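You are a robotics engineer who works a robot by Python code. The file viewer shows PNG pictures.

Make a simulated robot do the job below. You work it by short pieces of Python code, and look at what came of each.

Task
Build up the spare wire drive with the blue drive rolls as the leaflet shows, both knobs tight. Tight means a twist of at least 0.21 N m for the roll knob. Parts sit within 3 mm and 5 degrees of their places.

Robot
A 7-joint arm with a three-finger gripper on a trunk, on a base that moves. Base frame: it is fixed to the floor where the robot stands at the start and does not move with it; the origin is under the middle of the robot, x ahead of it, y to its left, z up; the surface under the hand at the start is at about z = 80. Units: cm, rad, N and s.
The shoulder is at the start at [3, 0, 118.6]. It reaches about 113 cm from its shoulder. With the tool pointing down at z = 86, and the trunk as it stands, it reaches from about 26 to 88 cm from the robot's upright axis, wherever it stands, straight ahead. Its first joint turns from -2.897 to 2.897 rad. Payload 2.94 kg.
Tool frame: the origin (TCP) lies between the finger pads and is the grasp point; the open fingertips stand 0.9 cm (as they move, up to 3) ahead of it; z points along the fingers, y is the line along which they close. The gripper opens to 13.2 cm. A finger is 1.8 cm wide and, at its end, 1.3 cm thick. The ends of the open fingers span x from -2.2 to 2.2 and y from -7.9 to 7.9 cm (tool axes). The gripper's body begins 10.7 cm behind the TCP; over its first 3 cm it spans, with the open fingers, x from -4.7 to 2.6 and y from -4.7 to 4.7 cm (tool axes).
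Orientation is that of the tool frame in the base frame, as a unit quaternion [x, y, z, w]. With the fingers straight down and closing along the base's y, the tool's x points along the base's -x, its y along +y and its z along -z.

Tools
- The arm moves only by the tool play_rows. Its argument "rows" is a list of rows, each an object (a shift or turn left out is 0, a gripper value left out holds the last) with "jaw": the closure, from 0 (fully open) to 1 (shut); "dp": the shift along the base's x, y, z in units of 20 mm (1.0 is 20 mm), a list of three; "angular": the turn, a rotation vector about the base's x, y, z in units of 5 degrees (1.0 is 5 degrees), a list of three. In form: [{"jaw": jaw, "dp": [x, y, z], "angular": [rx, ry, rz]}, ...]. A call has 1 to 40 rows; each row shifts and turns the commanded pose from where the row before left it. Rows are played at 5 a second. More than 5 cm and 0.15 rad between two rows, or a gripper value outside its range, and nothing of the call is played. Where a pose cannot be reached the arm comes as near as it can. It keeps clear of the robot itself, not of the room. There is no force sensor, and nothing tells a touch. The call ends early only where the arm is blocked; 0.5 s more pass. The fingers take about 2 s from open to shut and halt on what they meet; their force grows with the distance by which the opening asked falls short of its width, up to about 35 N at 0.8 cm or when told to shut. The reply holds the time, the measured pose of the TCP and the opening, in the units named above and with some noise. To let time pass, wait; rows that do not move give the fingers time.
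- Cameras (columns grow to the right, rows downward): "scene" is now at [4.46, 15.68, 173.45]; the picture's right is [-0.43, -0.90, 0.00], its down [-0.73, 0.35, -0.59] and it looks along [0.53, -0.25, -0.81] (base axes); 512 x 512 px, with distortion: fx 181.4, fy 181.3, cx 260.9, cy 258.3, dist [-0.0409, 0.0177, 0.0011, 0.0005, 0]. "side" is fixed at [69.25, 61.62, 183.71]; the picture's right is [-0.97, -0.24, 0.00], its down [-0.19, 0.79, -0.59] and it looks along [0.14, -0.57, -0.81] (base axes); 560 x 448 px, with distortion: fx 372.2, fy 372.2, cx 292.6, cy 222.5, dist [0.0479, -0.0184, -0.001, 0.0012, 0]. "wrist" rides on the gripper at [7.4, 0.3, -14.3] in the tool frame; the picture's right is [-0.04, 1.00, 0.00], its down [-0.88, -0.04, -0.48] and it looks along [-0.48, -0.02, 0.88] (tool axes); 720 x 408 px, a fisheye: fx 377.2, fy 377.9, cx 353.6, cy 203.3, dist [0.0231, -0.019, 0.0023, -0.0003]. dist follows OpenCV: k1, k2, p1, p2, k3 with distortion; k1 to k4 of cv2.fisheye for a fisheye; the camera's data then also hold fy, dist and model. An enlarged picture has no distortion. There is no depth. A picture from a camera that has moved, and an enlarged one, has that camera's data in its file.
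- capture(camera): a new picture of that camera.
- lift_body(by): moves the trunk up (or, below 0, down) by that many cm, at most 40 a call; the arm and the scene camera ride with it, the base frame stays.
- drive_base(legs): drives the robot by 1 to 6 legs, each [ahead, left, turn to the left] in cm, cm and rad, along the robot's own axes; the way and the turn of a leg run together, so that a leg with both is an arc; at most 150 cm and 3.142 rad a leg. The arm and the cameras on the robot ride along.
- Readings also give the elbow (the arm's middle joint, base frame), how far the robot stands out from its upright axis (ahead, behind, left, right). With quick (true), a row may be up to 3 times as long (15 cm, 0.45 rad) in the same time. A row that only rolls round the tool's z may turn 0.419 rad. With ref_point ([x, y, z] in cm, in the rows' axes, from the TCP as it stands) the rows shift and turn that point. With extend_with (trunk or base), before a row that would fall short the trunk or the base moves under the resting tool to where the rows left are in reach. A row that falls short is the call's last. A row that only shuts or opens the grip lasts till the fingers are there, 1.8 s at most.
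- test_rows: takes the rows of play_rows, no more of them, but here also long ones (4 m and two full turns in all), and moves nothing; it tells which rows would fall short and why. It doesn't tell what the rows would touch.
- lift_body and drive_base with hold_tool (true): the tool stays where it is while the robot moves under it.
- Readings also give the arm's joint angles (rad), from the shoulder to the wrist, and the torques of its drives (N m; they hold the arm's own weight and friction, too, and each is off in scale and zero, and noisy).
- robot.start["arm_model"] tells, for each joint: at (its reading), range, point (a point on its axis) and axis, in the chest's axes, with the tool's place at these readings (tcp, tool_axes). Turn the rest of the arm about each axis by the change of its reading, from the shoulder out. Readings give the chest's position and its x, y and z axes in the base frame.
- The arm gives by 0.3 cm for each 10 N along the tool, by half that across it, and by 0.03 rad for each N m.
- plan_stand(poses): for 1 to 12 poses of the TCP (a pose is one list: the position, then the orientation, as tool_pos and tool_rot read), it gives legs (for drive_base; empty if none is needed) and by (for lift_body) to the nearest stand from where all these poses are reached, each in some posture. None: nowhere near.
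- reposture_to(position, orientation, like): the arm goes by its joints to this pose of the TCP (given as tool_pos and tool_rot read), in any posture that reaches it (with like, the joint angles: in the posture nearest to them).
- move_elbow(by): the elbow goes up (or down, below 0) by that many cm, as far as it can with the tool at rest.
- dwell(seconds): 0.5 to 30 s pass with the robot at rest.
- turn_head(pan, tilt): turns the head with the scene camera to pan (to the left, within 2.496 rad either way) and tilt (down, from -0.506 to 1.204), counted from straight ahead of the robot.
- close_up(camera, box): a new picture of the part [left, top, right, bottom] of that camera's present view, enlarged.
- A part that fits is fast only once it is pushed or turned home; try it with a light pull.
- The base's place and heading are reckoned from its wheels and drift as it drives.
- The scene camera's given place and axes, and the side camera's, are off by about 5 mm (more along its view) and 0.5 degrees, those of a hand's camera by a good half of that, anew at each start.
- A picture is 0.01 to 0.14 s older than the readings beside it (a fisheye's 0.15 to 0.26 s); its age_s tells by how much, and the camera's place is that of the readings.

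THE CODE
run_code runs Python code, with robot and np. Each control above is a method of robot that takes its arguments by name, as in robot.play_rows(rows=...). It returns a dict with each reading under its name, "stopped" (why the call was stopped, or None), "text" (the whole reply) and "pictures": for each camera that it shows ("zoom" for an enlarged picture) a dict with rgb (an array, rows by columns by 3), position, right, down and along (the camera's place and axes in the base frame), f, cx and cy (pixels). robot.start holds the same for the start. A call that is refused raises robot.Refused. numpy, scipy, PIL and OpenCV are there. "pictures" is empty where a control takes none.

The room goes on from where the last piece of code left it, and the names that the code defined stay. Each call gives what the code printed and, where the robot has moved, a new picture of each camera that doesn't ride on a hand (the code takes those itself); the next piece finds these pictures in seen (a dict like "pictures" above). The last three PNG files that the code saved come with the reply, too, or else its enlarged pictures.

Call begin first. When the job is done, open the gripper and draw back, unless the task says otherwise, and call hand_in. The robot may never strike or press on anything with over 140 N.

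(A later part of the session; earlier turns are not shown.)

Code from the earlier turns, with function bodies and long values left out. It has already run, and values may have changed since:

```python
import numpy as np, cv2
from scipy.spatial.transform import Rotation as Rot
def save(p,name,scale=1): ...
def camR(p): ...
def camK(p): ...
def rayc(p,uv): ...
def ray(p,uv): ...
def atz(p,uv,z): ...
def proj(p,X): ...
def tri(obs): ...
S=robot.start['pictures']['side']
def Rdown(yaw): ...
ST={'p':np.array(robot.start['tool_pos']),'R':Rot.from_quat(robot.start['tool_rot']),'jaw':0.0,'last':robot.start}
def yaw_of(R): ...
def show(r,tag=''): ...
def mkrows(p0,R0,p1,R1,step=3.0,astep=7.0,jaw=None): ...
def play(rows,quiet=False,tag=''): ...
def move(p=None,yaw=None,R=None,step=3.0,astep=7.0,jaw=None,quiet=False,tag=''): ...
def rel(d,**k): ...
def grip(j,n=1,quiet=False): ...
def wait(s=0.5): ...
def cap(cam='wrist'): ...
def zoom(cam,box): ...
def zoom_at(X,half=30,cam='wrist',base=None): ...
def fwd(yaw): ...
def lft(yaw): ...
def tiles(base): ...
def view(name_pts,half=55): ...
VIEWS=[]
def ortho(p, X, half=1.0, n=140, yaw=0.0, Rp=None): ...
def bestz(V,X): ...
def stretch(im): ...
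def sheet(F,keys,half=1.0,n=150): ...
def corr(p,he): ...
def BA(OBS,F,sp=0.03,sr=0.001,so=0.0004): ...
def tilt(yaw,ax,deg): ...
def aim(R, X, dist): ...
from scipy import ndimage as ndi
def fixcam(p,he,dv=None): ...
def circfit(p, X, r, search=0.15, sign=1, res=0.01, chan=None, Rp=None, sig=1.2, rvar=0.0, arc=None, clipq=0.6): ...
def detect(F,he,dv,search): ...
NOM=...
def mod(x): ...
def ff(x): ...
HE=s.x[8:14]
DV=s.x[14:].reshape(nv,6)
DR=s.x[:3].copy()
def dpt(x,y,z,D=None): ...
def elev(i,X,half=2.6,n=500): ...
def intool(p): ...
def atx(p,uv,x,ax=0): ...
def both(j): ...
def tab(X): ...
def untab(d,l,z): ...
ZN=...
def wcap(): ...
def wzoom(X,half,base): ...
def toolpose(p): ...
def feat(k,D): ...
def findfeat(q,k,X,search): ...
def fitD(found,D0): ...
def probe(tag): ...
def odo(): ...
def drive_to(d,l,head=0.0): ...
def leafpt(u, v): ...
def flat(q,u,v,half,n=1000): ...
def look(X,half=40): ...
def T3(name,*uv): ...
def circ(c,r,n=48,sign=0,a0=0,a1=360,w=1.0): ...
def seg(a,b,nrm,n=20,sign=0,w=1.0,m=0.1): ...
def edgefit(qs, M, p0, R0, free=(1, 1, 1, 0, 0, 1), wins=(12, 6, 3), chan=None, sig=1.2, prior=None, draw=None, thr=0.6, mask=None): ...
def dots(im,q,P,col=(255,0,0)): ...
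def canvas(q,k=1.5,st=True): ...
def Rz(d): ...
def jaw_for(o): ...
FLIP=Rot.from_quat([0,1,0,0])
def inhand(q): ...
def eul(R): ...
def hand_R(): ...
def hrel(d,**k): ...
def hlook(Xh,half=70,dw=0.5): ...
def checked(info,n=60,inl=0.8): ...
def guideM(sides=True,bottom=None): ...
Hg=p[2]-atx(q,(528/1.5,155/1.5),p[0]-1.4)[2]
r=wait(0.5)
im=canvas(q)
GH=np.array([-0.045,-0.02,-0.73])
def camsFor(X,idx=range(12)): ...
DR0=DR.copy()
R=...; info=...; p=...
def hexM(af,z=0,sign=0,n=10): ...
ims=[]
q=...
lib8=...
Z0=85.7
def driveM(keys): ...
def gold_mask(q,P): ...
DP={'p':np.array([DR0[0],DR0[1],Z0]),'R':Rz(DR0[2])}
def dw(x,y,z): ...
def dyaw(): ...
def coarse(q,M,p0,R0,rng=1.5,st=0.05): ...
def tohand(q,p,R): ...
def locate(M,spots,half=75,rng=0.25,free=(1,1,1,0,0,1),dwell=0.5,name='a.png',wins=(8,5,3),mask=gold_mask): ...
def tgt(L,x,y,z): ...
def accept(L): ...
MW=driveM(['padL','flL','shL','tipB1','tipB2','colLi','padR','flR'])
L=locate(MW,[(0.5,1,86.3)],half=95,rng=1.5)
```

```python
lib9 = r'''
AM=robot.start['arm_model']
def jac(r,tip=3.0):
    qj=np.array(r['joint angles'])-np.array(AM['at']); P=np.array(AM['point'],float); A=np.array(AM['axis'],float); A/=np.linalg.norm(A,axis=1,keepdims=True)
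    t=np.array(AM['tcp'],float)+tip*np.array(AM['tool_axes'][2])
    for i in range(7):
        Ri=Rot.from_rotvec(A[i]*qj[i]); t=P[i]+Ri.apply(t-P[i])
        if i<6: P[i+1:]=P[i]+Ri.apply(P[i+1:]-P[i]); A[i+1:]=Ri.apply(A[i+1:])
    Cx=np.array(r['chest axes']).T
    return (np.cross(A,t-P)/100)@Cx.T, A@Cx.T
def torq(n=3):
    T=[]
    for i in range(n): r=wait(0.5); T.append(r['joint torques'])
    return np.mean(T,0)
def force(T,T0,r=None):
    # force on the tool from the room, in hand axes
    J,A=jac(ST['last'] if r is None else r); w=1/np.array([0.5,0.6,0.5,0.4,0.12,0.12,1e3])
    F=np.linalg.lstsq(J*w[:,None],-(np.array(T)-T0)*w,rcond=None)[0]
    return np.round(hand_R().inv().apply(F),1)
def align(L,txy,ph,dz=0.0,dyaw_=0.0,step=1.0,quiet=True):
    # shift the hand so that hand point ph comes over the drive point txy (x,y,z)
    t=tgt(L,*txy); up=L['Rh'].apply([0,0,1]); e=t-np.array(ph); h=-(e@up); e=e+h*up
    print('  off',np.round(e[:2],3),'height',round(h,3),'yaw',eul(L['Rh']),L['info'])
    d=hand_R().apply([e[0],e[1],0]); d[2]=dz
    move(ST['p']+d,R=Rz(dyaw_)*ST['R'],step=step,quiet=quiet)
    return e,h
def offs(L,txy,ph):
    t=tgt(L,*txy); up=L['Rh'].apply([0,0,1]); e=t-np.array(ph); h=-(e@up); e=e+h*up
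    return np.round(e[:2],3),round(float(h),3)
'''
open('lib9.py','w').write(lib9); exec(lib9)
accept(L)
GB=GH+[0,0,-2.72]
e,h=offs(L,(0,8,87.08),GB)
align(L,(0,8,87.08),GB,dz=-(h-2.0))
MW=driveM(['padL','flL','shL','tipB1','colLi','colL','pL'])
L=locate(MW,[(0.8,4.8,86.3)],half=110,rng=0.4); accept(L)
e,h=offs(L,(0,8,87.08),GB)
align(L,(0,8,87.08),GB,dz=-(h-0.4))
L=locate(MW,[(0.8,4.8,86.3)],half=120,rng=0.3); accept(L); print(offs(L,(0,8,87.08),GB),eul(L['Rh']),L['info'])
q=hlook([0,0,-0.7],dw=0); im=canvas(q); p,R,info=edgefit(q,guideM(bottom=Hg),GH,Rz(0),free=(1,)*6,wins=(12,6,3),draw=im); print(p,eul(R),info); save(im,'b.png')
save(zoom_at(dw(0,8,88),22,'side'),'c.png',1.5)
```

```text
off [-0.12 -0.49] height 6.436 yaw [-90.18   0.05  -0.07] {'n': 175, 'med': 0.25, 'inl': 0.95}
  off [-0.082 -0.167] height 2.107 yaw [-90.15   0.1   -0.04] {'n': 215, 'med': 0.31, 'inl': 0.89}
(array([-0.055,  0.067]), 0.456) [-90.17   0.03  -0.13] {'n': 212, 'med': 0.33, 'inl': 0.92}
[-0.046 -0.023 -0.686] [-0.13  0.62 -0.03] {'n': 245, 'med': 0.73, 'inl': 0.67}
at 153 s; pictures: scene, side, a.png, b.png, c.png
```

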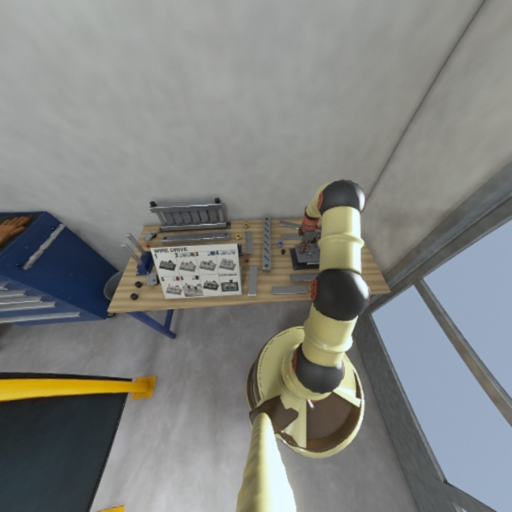

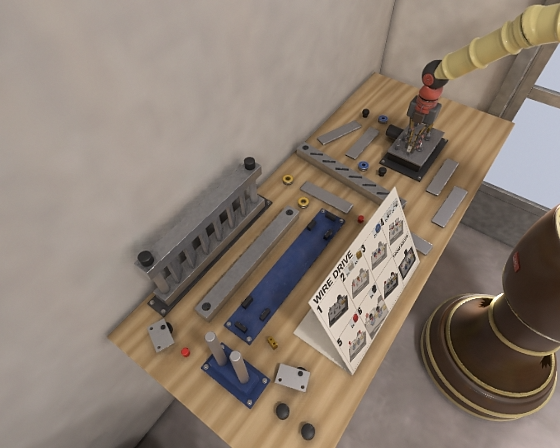

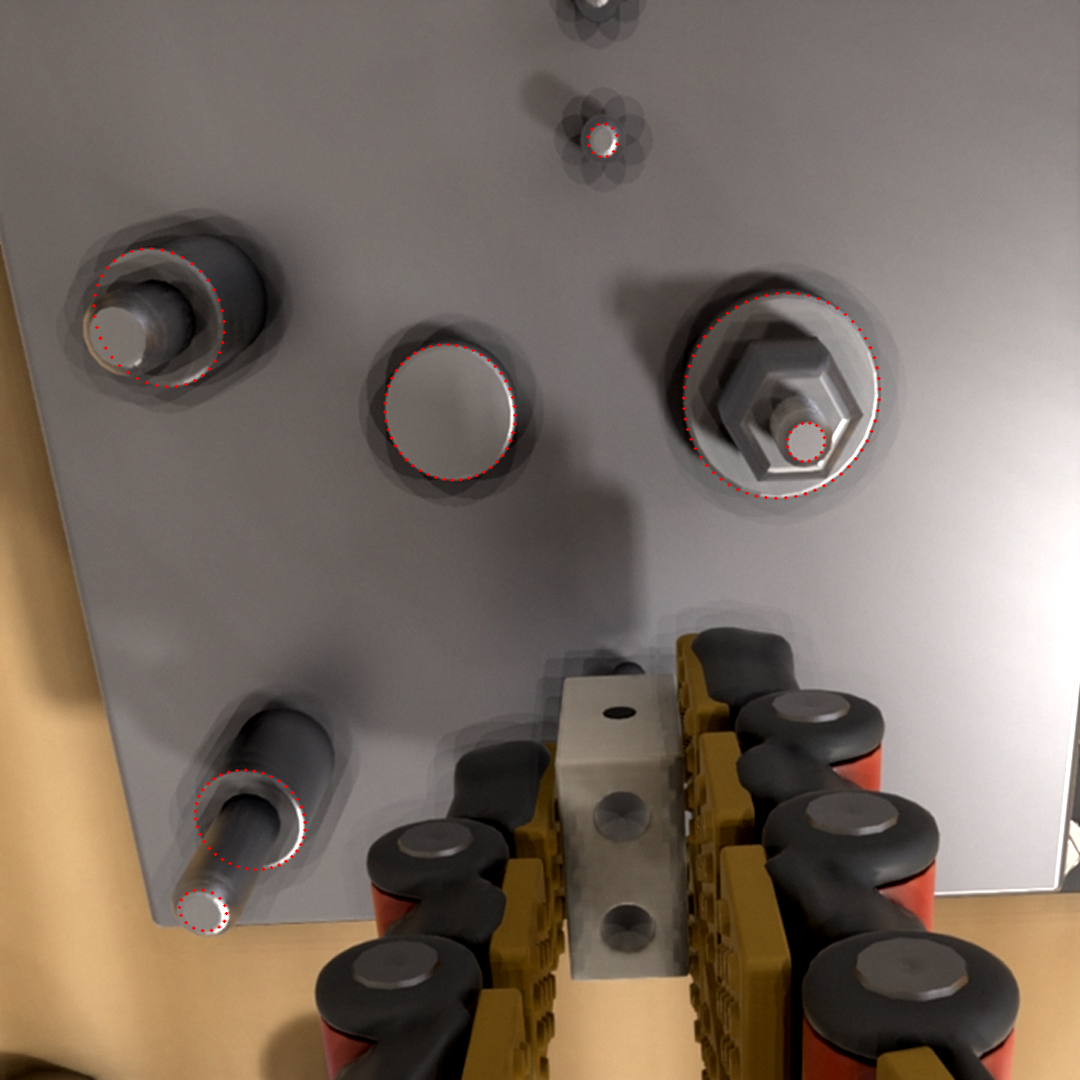

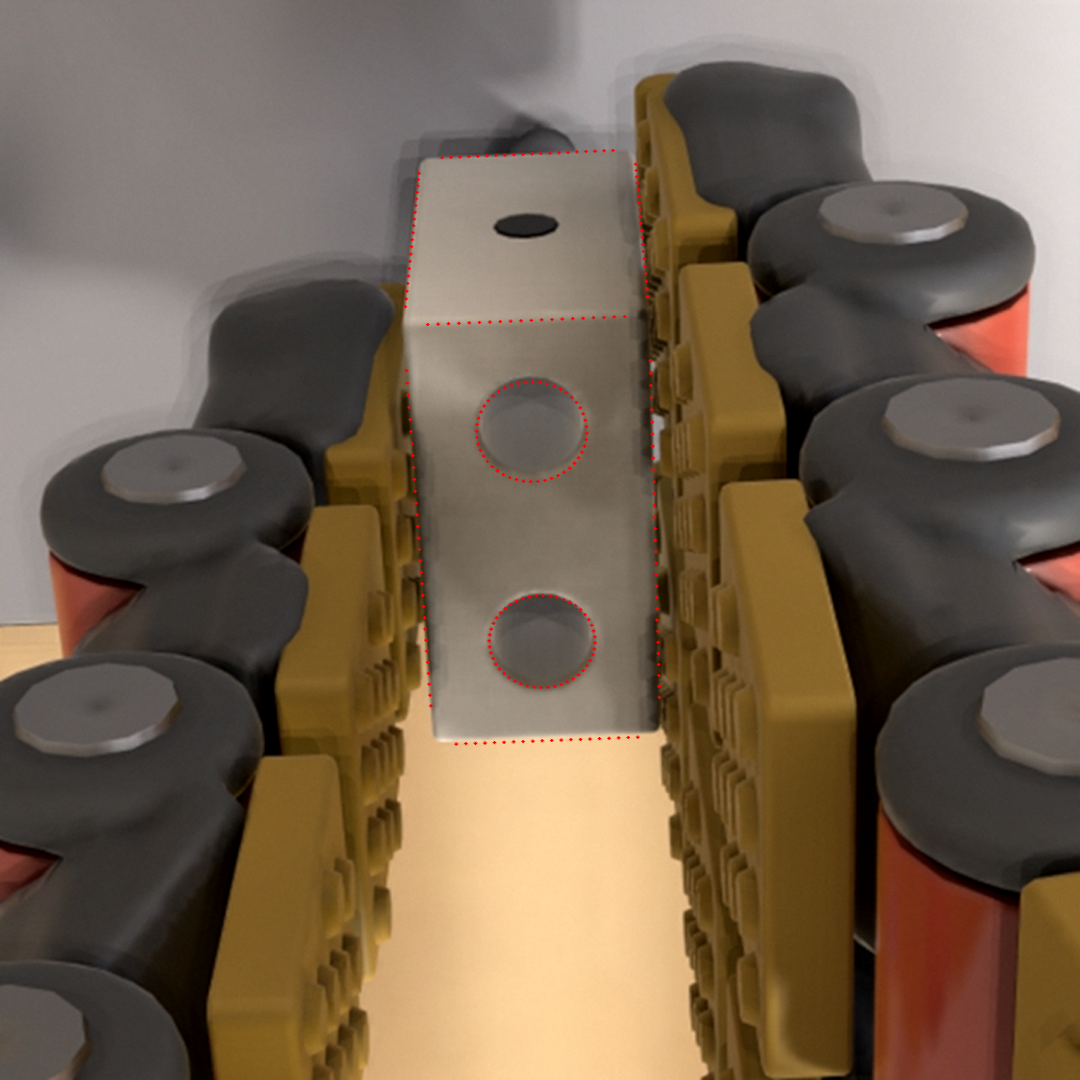

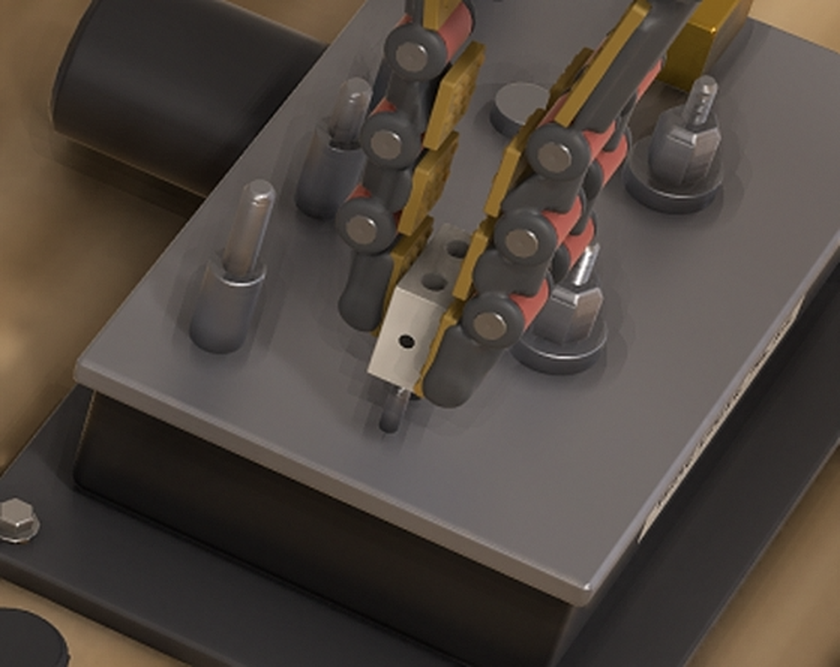

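```python
def descend(M,spots,txy,ph,hs,half=120,fmax=8,gain=1.0,T0=None,corr_until=-1e9,mask=gold_mask):
    # hs: wanted heights of hand point ph over drive point txy
    global L
    for hw in hs:
        e,h=offs(L,txy,ph); g=gain if h>corr_until else 0
        d=hand_R().apply([e[0]*g,e[1]*g,0]); d[2]=hw-h
        rel(d,step=0.25,quiet=True)
        T=torq(2)
        L=locate(M,spots,half=half,rng=0.25,dwell=0,mask=mask) if False else relocate(M,spots,half,d,mask)
        if T0 is None: T0=T
        F=force(T,T0); print('want',hw,'got',offs(L,txy,ph),'rot',eul(L['Rh']),'F',F,L['info'],'open',ST['last']['opening'])
        if F[2]>fmax or np.hypot(*F[:2])>fmax: print('force limit'); break
    return T0
def relocate(M,spots,half,d=None,mask=gold_mask,rng=0.3):
    L=locate(M,spots,half=half,rng=rng,dwell=0,mask=mask); checked(L['info'],50,0.6); return L
SP=[(0.8,4.8,86.3)]
T0=descend(MW,SP,(0,8,87.08),GB,[0.25,0.1,-0.2,-0.5,-0.85],gain=0.8)
q=hlook([0,0,-0.7],dw=0); im=canvas(q); p,R,info=edgefit(q,guideM(bottom=Hg),GH,Rz(0),free=(1,)*6,wins=(12,6,3),draw=im); print(p,eul(R),info); save(im,'b.png')
save(zoom_at(dw(0,8,88),22,'side'),'c.png',1.5)
```

```text
want 0.25 got (array([ 0.001, -0.023]), 0.216) rot [-90.15  -0.05  -0.05] F [0. 0. 0.] {'n': 209, 'med': 0.33, 'inl': 0.91} open 1.42
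want 0.1 got (array([0.045, 0.01 ]), 0.011) rot [-90.15   0.01   0.03] F [ 0.  -0.1 -0.3] {'n': 211, 'med': 0.37, 'inl': 0.89} open 1.42
want -0.2 got (array([-0.016,  0.037]), -0.176) rot [-90.16  -0.01  -0.11] F [0.4 0.2 0.1] {'n': 211, 'med': 0.31, 'inl': 0.91} open 1.42
want -0.5 got (array([-0.017, -0.022]), -0.542) rot [-90.16   0.09  -0.15] F [ 2.   0.2 -0.1] {'n': 210, 'med': 0.32, 'inl': 0.9} open 1.42
want -0.85 got (array([-0.019, -0.045]), -0.846) rot [-90.15   0.13   0.03] F [ 2.4 -0.5  0.5] {'n': 212, 'med': 0.35, 'inl': 0.87} open 1.42
[-0.063 -0.022 -0.638] [-0.13  0.59 -0.02] {'n': 243, 'med': 0.75, 'inl': 0.71}
at 161 s; pictures: scene, side, a.png, b.png, c.png
```

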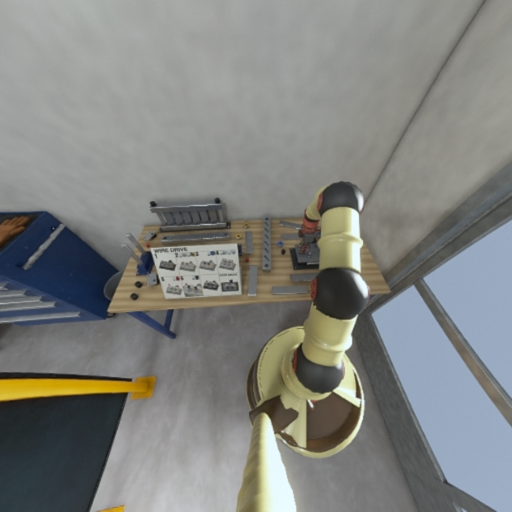

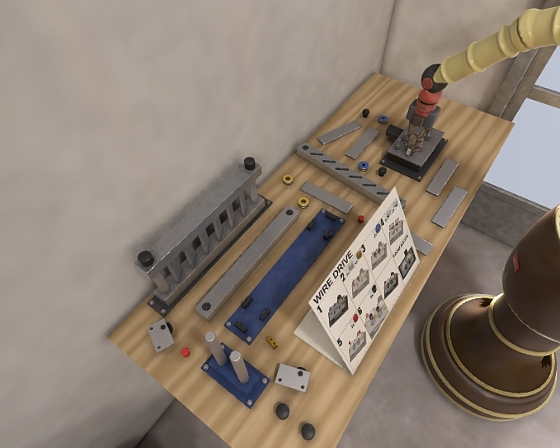

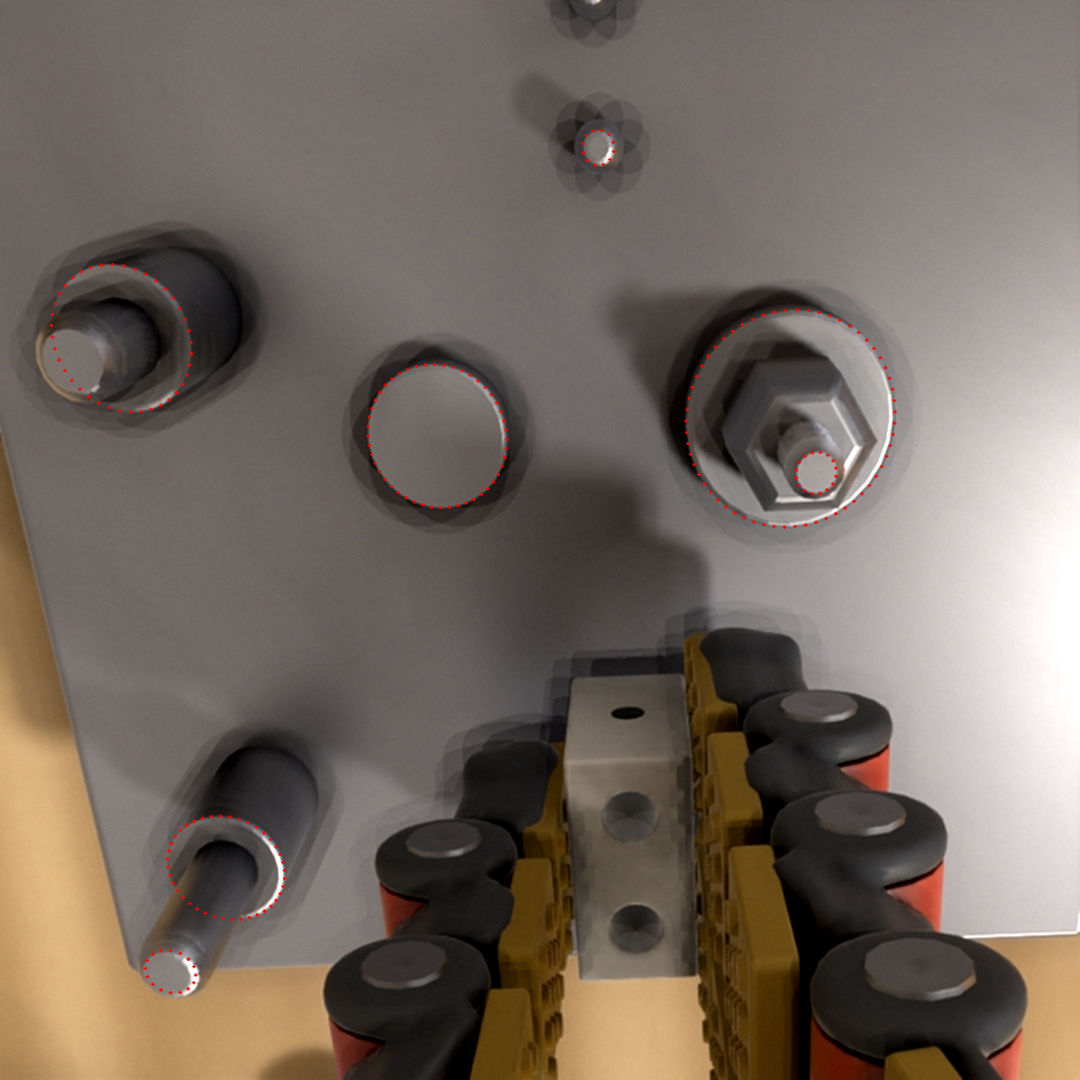

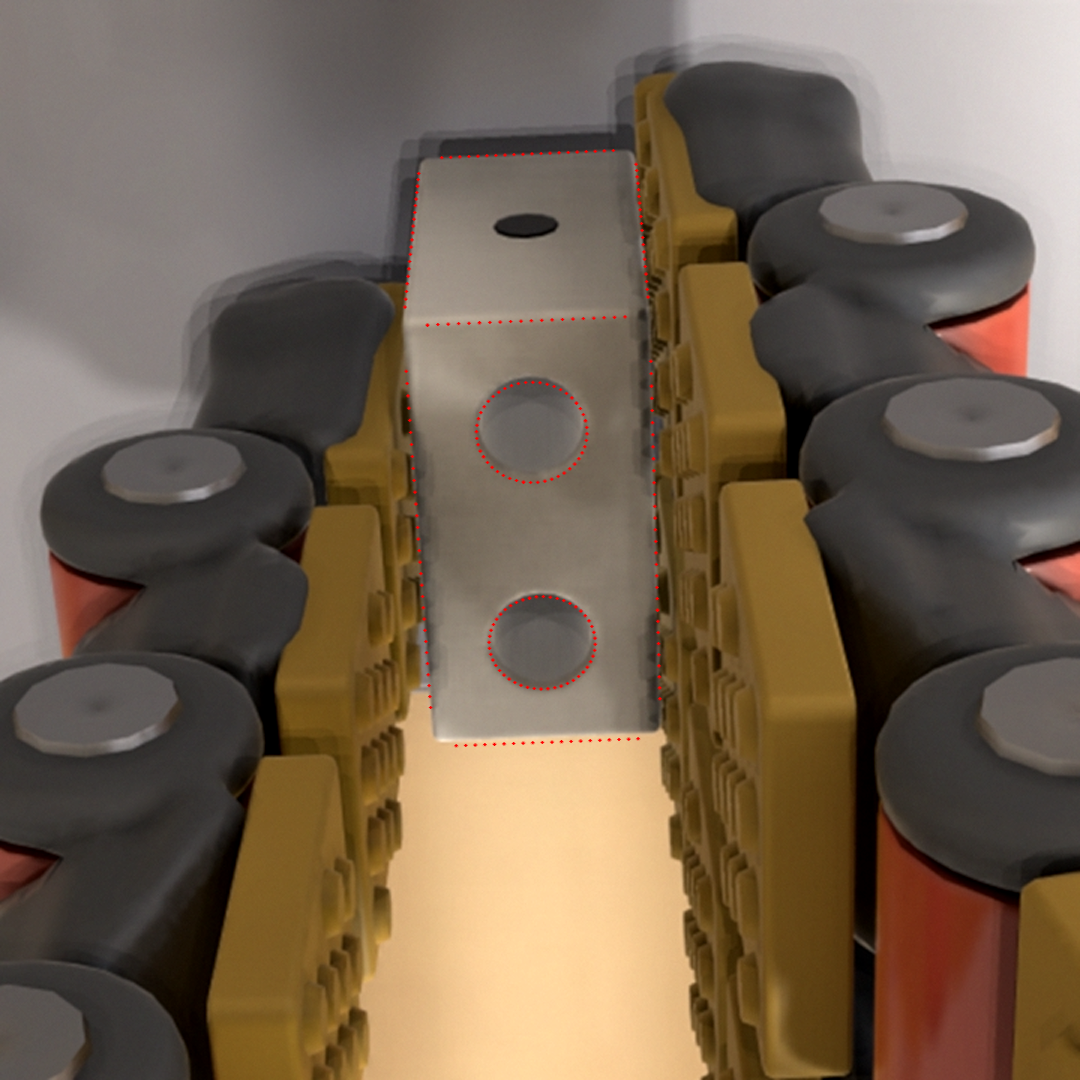

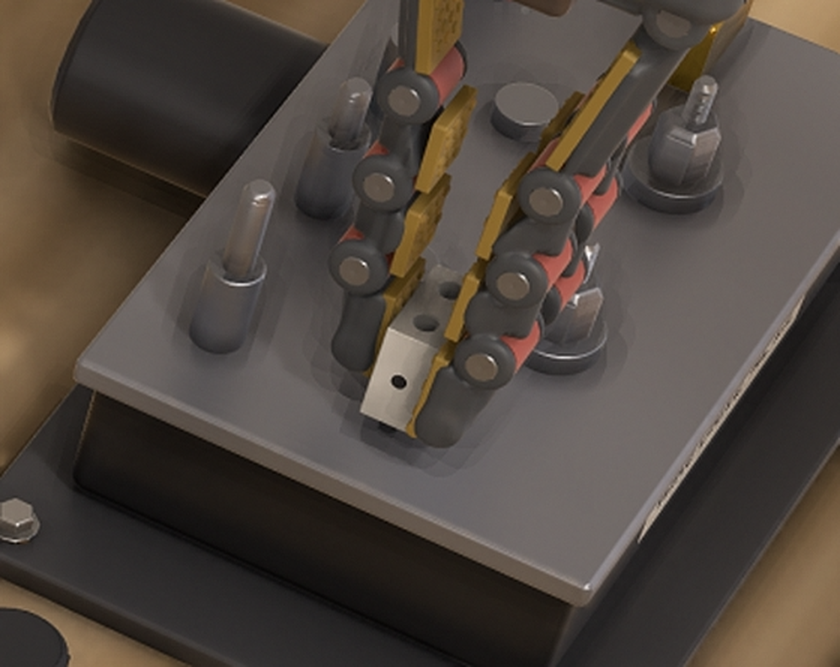

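```python
GB2=GB+[-0.04,0,0]
descend(MW,SP,(0,8,87.08),GB2,[-1.1,-1.3,-1.45,-1.6,-1.75],gain=0.6,T0=T0,fmax=9)
save(zoom_at(dw(0,8,88),22,'side'),'c.png',1.5)
```

```text
want -1.1 got (array([ 0.02, -0.02]), -1.07) rot [-90.16   0.13  -0.09] F [2.4 0.4 0.3] {'n': 210, 'med': 0.34, 'inl': 0.88} open 1.42
want -1.3 got (array([0.02, 0.02]), -1.261) rot [-90.16   0.14  -0.02] F [ 2.6 -0.4  0. ] {'n': 210, 'med': 0.34, 'inl': 0.9} open 1.42
want -1.45 got (array([ 0.021, -0.056]), -1.432) rot [-90.15   0.02  -0.04] F [2.8 0.9 2.4] {'n': 212, 'med': 0.34, 'inl': 0.87} open 1.42
want -1.6 got (array([0.019, 0.043]), -1.433) rot [-90.14  -0.06  -0.04] F [0.8 3.3 6.4] {'n': 209, 'med': 0.35, 'inl': 0.87} open 1.42
want -1.75 got (array([0.02 , 0.044]), -1.436) rot [-90.15  -0.03   0.06] F [ 3.4  3.1 12.2] {'n': 210, 'med': 0.35, 'inl': 0.88} open 1.42
force limit
at 169 s; pictures: scene, side, a.png, c.png
```

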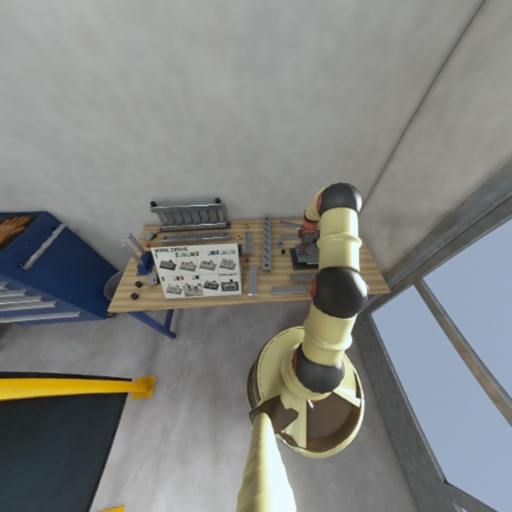

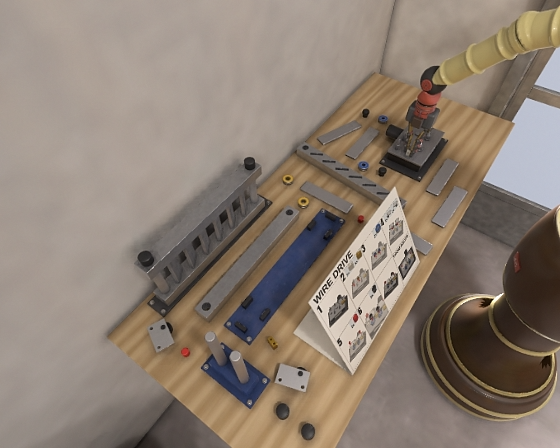

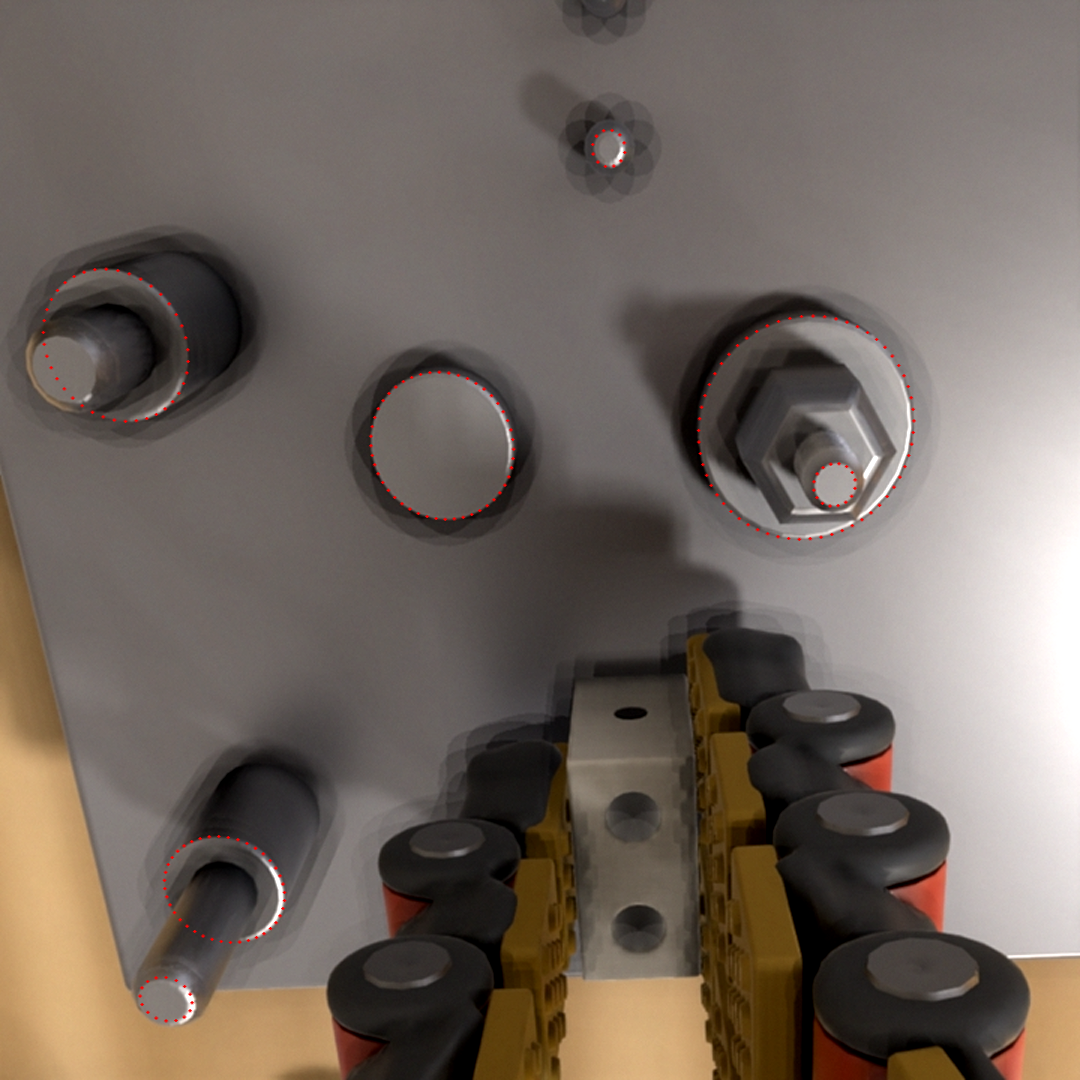

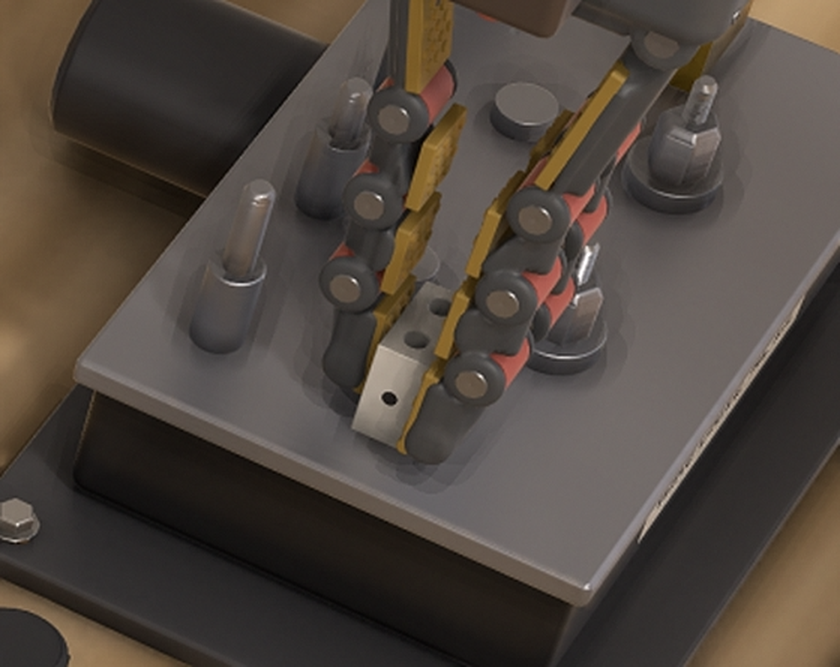

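```python
rel([0,0,0.38],quiet=True); grip(jaw_for(2.6))
rel([0,0,6],step=1.0)
L=locate(MW,SP,half=120,rng=0.3); accept(L)
q=wzoom(dw(0,8,88.4),45,L['b']); im=canvas(q); p,R,info=edgefit(q,guideM(),dw(0,8,88.4),Rz(dyaw()+90),wins=(12,6,3),draw=im); print(DP['R'].inv().apply(p-DP['p']),eul(R)[0]-dyaw(),info); save(im,'b.png')
def go_left(d=1,l=50,yaw=-22):
    rel([0,0,118-ST['p'][2]],quiet=True)
    o=tab(np.r_[odo()[:2],0]); move(untab(o[0]+43,o[1]+3,118),yaw=yaw,quiet=True)
    drive_to(d,l)
go_left()
move(untab(60,62,118),yaw=-22)
Xb=untab(66,59.5,82.8)
q=look(Xb,60); save(q['base'],'a.png',1.5); save(q,'c.png',1.5)
```

```text
grip t 170.9 pos [52.1, -48.9, 88.84] err [-0.3   0.46 -0.07] yaw [68.81  0.22  0.12] roterr [0.13 0.22 0.41] open 2.57 stop None
 t 172.5 pos [52.12, -48.94, 94.84] err [-0.28  0.42 -0.07] yaw [68.81  0.06  0.09] roterr [0.09 0.06 0.41] open 2.57 stop None
[0.032 8.019 2.64 ] 90.15 {'n': 196, 'med': 0.67, 'inl': 0.87}
drive t 182.0 pos [60.41, 33.31, 118.18] err [-0.45  0.11  0.18] yaw [-21.2   0.   -0. ] roterr [-0.    0.    0.17] open 2.57 stop None
base [19.66  45.86   0.013] [ 1.31  49.879  0.   ] [46.7, 29.4, 27.4, 27.2]
 t 183.8 pos [78.25, 35.51, 117.81] err [-0.42  0.09 -0.19] yaw [-21.79  -0.09  -0.13] roterr [-0.13 -0.09  0.21] open 2.57 stop None
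at 184 s; pictures: scene, side, b.png, a.png, c.png
```

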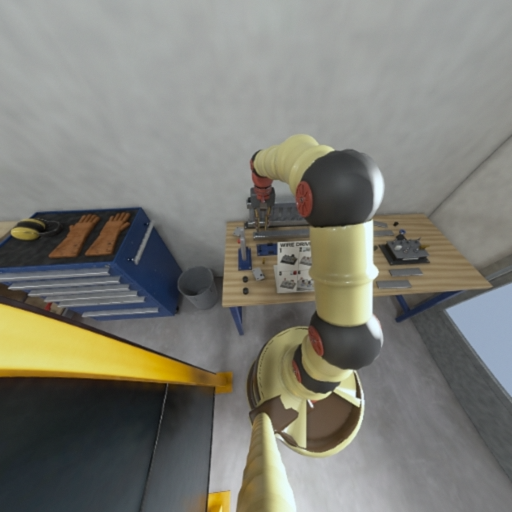

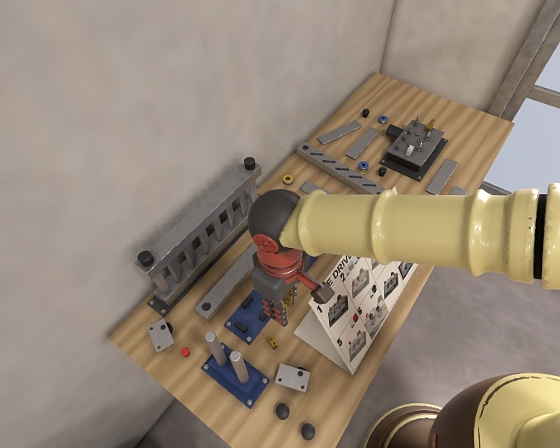

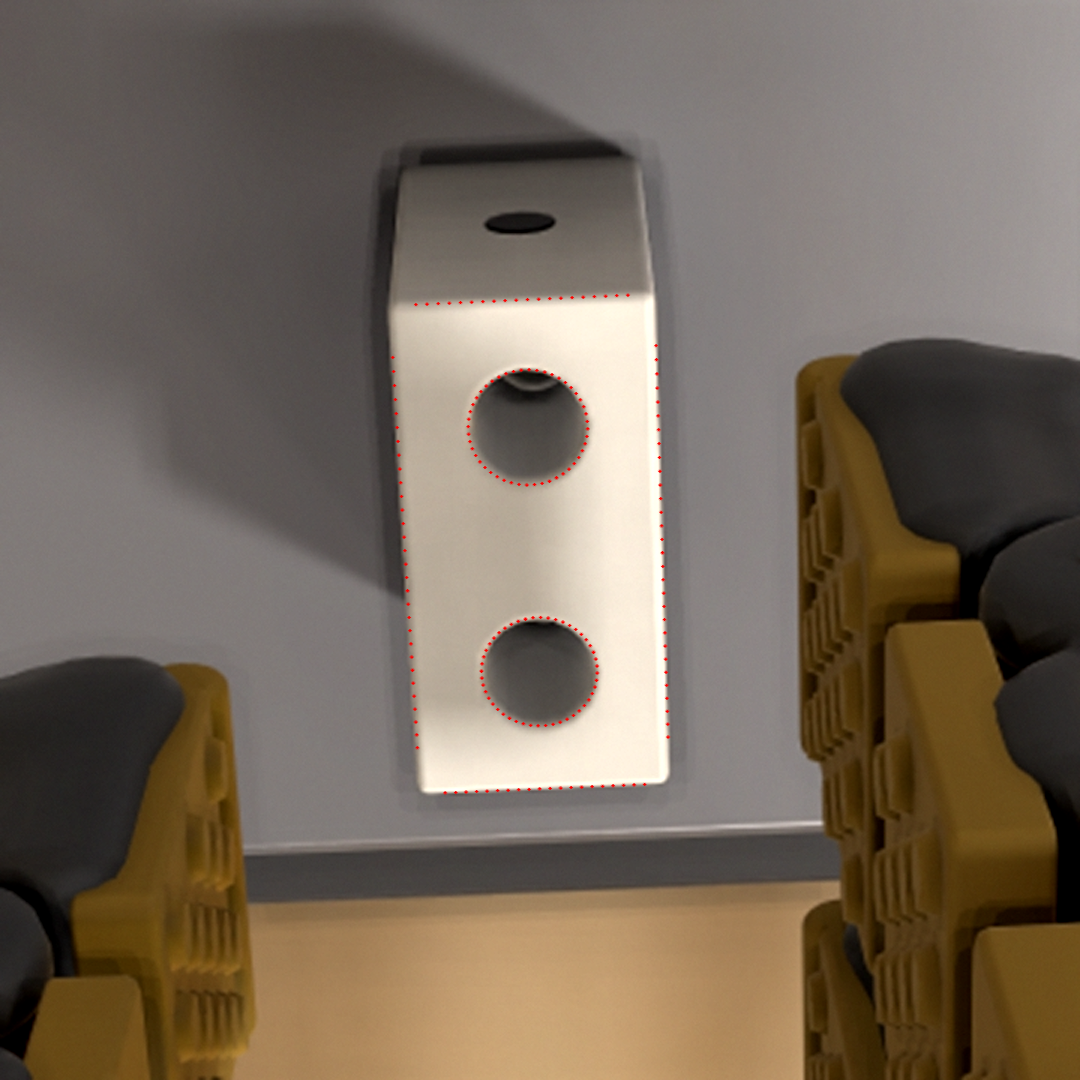

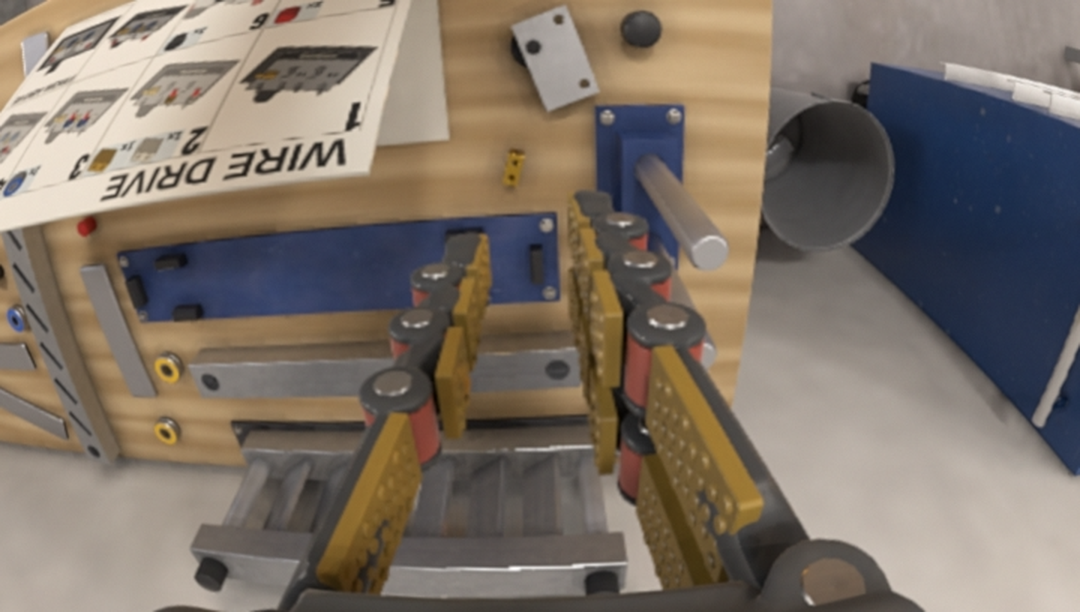

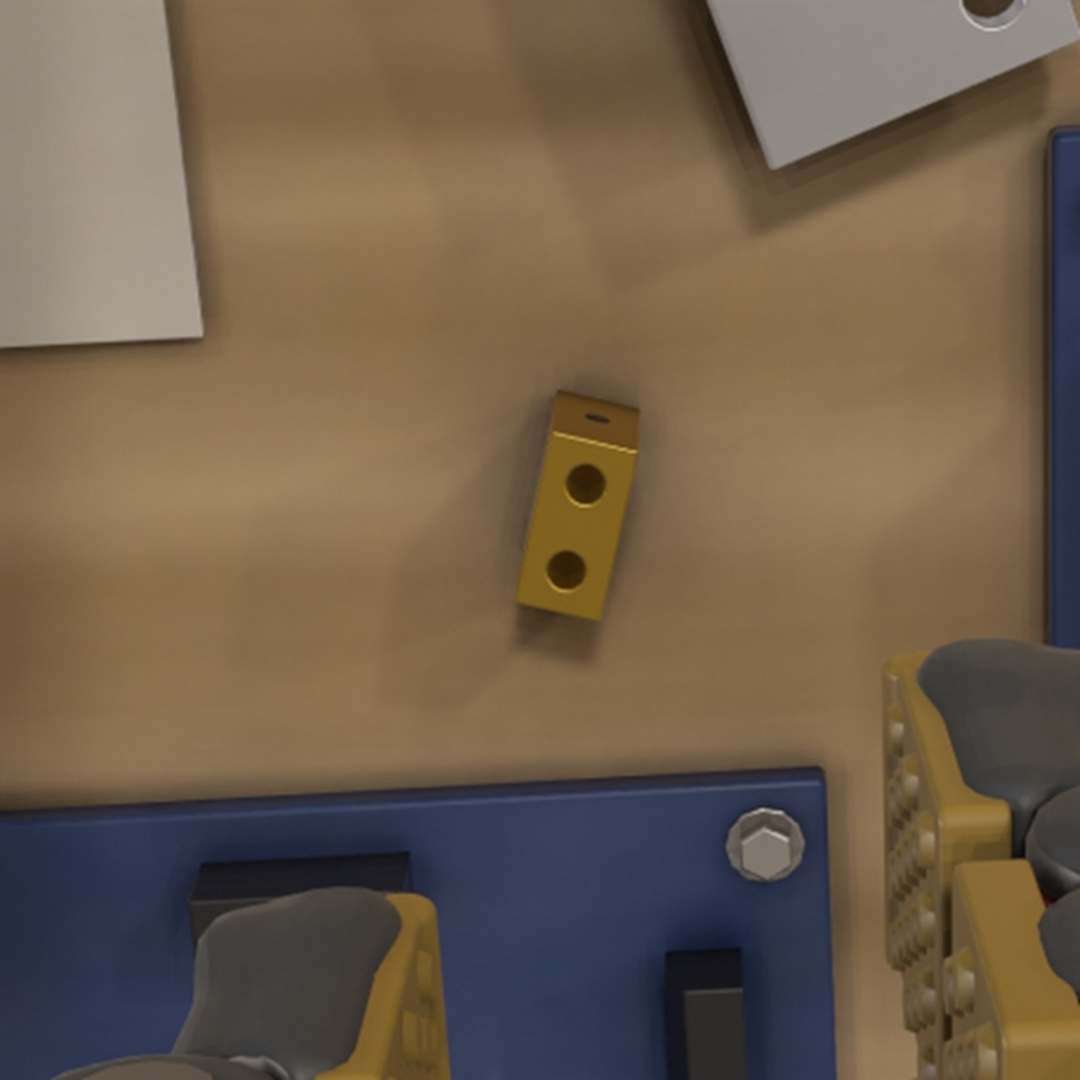

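```python
a1=atz(q,(585.5/1.5,485/1.5),82.75); a2=atz(q,(566/1.5,571/1.5),82.75); Gb=(a1+a2)/2; yb=np.degrees(np.arctan2(*(a2-a1)[[1,0]])); print(tab(Gb),yb,np.linalg.norm(a2-a1))
cs=[atz(q,(u/1.5,v/1.5),82.75) for u,v in [(553,432),(637,451),(601,620),(517,601)]]; print([round(np.linalg.norm(cs[i]-cs[i-1]),3) for i in range(4)])
b=q['base']; print('post top',tab(tri([(b,(709/1.5,250/1.5)),(S,(235.5,356))])[0]),'leaf',tab(atz(b,(368/1.5,175/1.5),107)))
drive_to(1,55)
move([Gb[0],Gb[1],118],yaw=yb,quiet=True)
move([Gb[0],Gb[1],95],yaw=yb)
q=hlook([0,0,-12.2],70); save(canvas(q),'a.png'); save(q['base'],'b.png',1.5)
```

```text
[65.435 59.992 82.75 ] -37.792559637552856 1.4040404205588706
[np.float64(2.745), np.float64(1.335), np.float64(2.754), np.float64(1.37)]
post top [ 64.207  71.026 105.261] leaf [ 58.513  54.195 107.   ]
drive t 185.8 pos [79.97, 40.44, 117.92] err [-0.28  0.52 -0.08] yaw [-21.68  -0.18  -0.27] roterr [-0.27 -0.18  0.5 ] open 2.57 stop None
base [21.27 50.53  0.01] [ 1.079 54.814  0.   ] [63.9, 29.7, 27.4, 27.0]
 t 189.7 pos [82.69, 32.01, 94.95] err [-0.29  0.46 -0.05] yaw [-37.2   -0.07  -0.15] roterr [-0.15 -0.07  0.6 ] open 2.57 stop None
at 190 s; pictures: scene, side, a.png, b.png
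```

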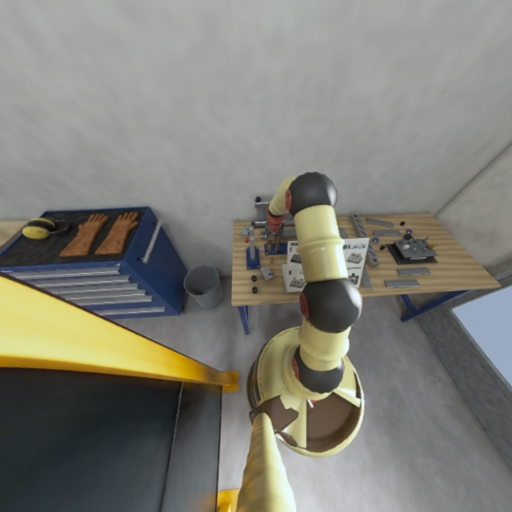

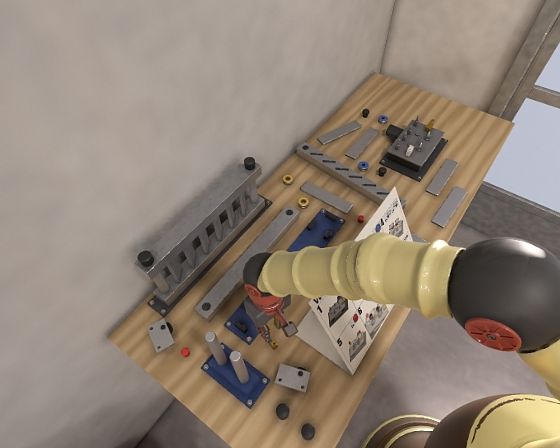

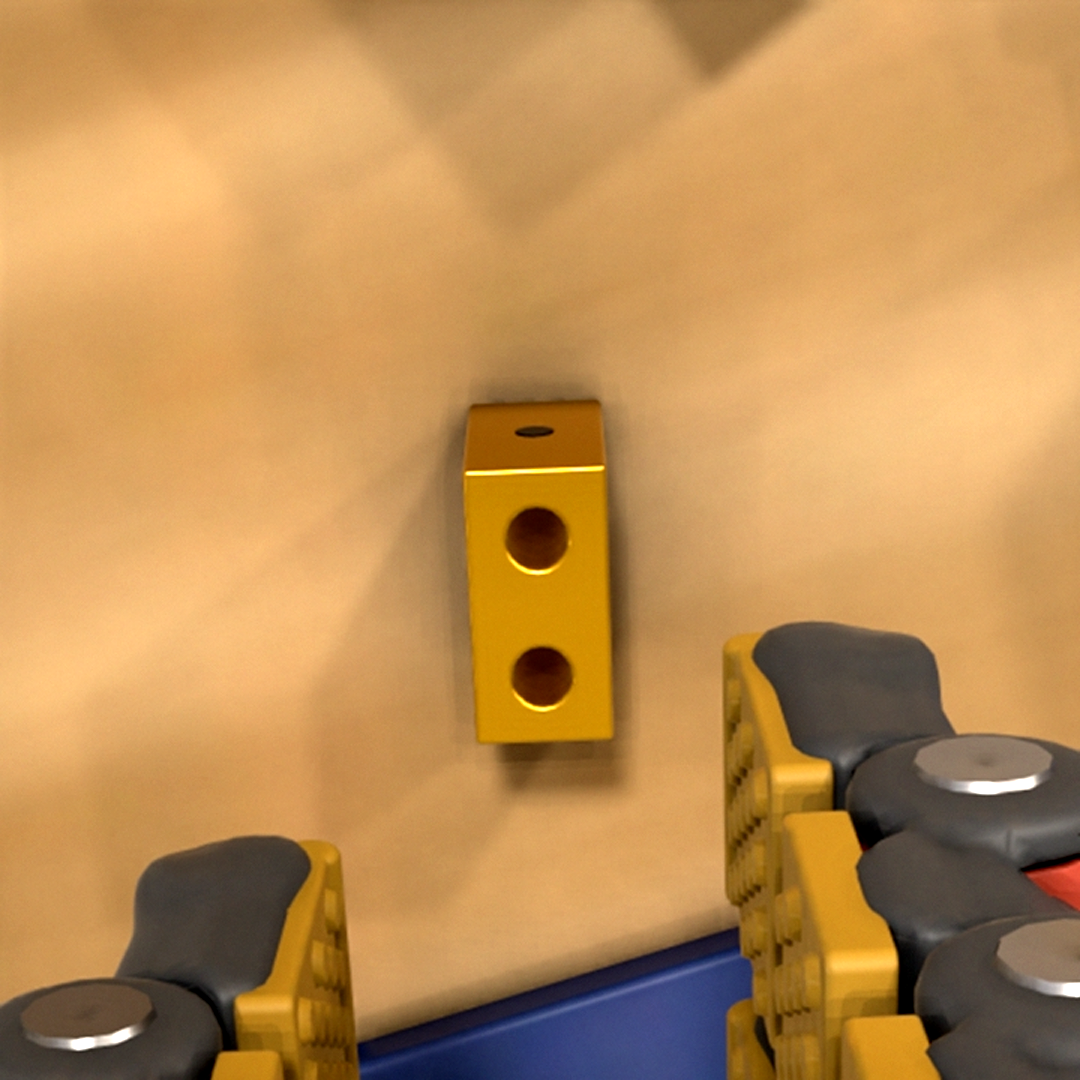

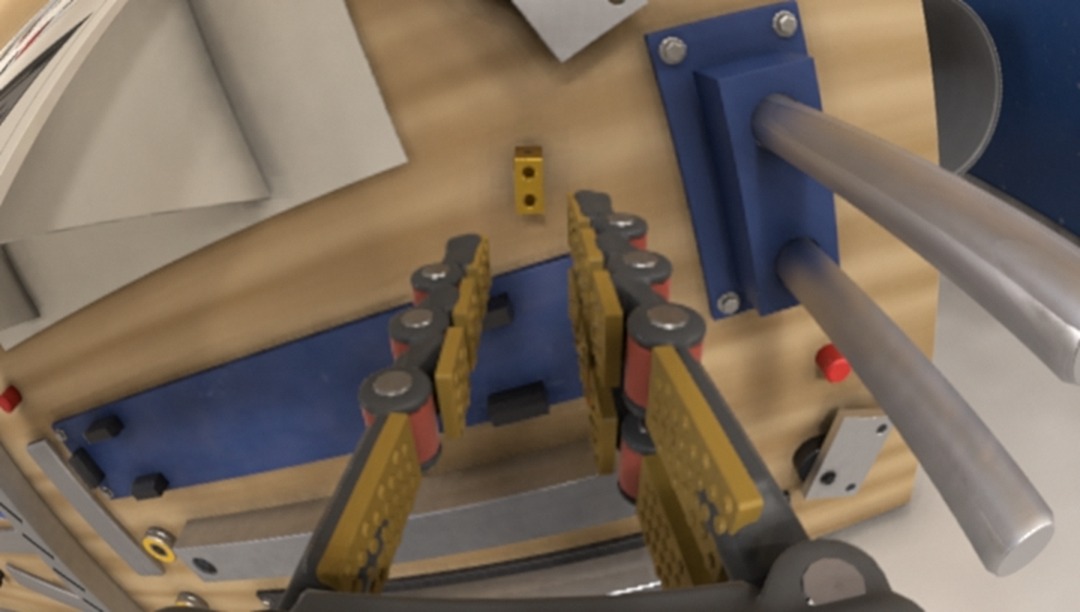

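```python
brs=lambda c:c[...,1]-0.8*c[...,2]
def gfit(q,p0,R0=None,chan=None,wins=(25,12,6,3),name='a.png',M=None,free=(1,1,1,0,0,1)):
    im=canvas(q); p,R,info=edgefit(q,guideM() if M is None else M,p0,Rz(0) if R0 is None else R0,wins=wins,draw=im,chan=chan,free=free); print(p,eul(R),info); save(im,name); checked(info,100,0.55); return p,R
p,R=gfit(q,[0.3,0,-12.2],chan=brs,wins=(40,25,12,6,3))
move(ST['p']+hand_R().apply([p[0],p[1],-8]),R=Rz(eul(R)[0])*ST['R'],step=1.5,quiet=True)
q=hlook([0,0,-4.2]); p,R=gfit(q,[0,0,p[2]+8],chan=brs)
move(ST['p']+hand_R().apply([p[0],p[1],p[2]+0.75]),R=Rz(eul(R)[0])*ST['R'],step=1)
q=hlook([0,0,-0.7]); p,R=gfit(q,[0,0,-0.75],chan=brs)
assert abs(p[1])<0.2 and abs(p[0])<0.3
grip(jaw_for(0.85)); 
hrel([0,0,4],step=1)
q=hlook([0,0,-0.7]); p2,R2=gfit(q,p,R,chan=brs,name='b.png',wins=(6,3))
```

```text
[  0.433  -0.033 -12.335] [-0.39  0.   -0.  ] {'n': 196, 'med': 0.25, 'inl': 1.0}
[ 0.144  0.087 -4.204] [ 0.09  0.   -0.  ] {'n': 196, 'med': 0.39, 'inl': 1.0}
 t 193.8 pos [83.06, 31.64, 83.43] err [-0.41  0.41 -0.12] yaw [-37.92  -0.14  -0.29] roterr [-0.29 -0.14  0.17] open 2.57 stop None
[-0.035  0.088 -0.791] [ 0.04  0.   -0.  ] {'n': 196, 'med': 0.61, 'inl': 0.93}
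grip t 196.0 pos [83.11, 31.67, 83.44] err [-0.36  0.44 -0.11] yaw [-37.92   0.    -0.36] roterr [-0.36  0.    0.17] open 1.42 stop None
 t 197.2 pos [82.99, 31.76, 87.54] err [-0.48  0.53 -0.01] yaw [-37.92  -0.03  -0.25] roterr [-0.25 -0.03  0.17] open 1.42 stop None
[ 0.047  0.013 -0.973] [-0.43  0.   -0.  ] {'n': 140, 'med': 0.62, 'inl': 0.73}
at 198 s; pictures: scene, side, a.png, b.png
```

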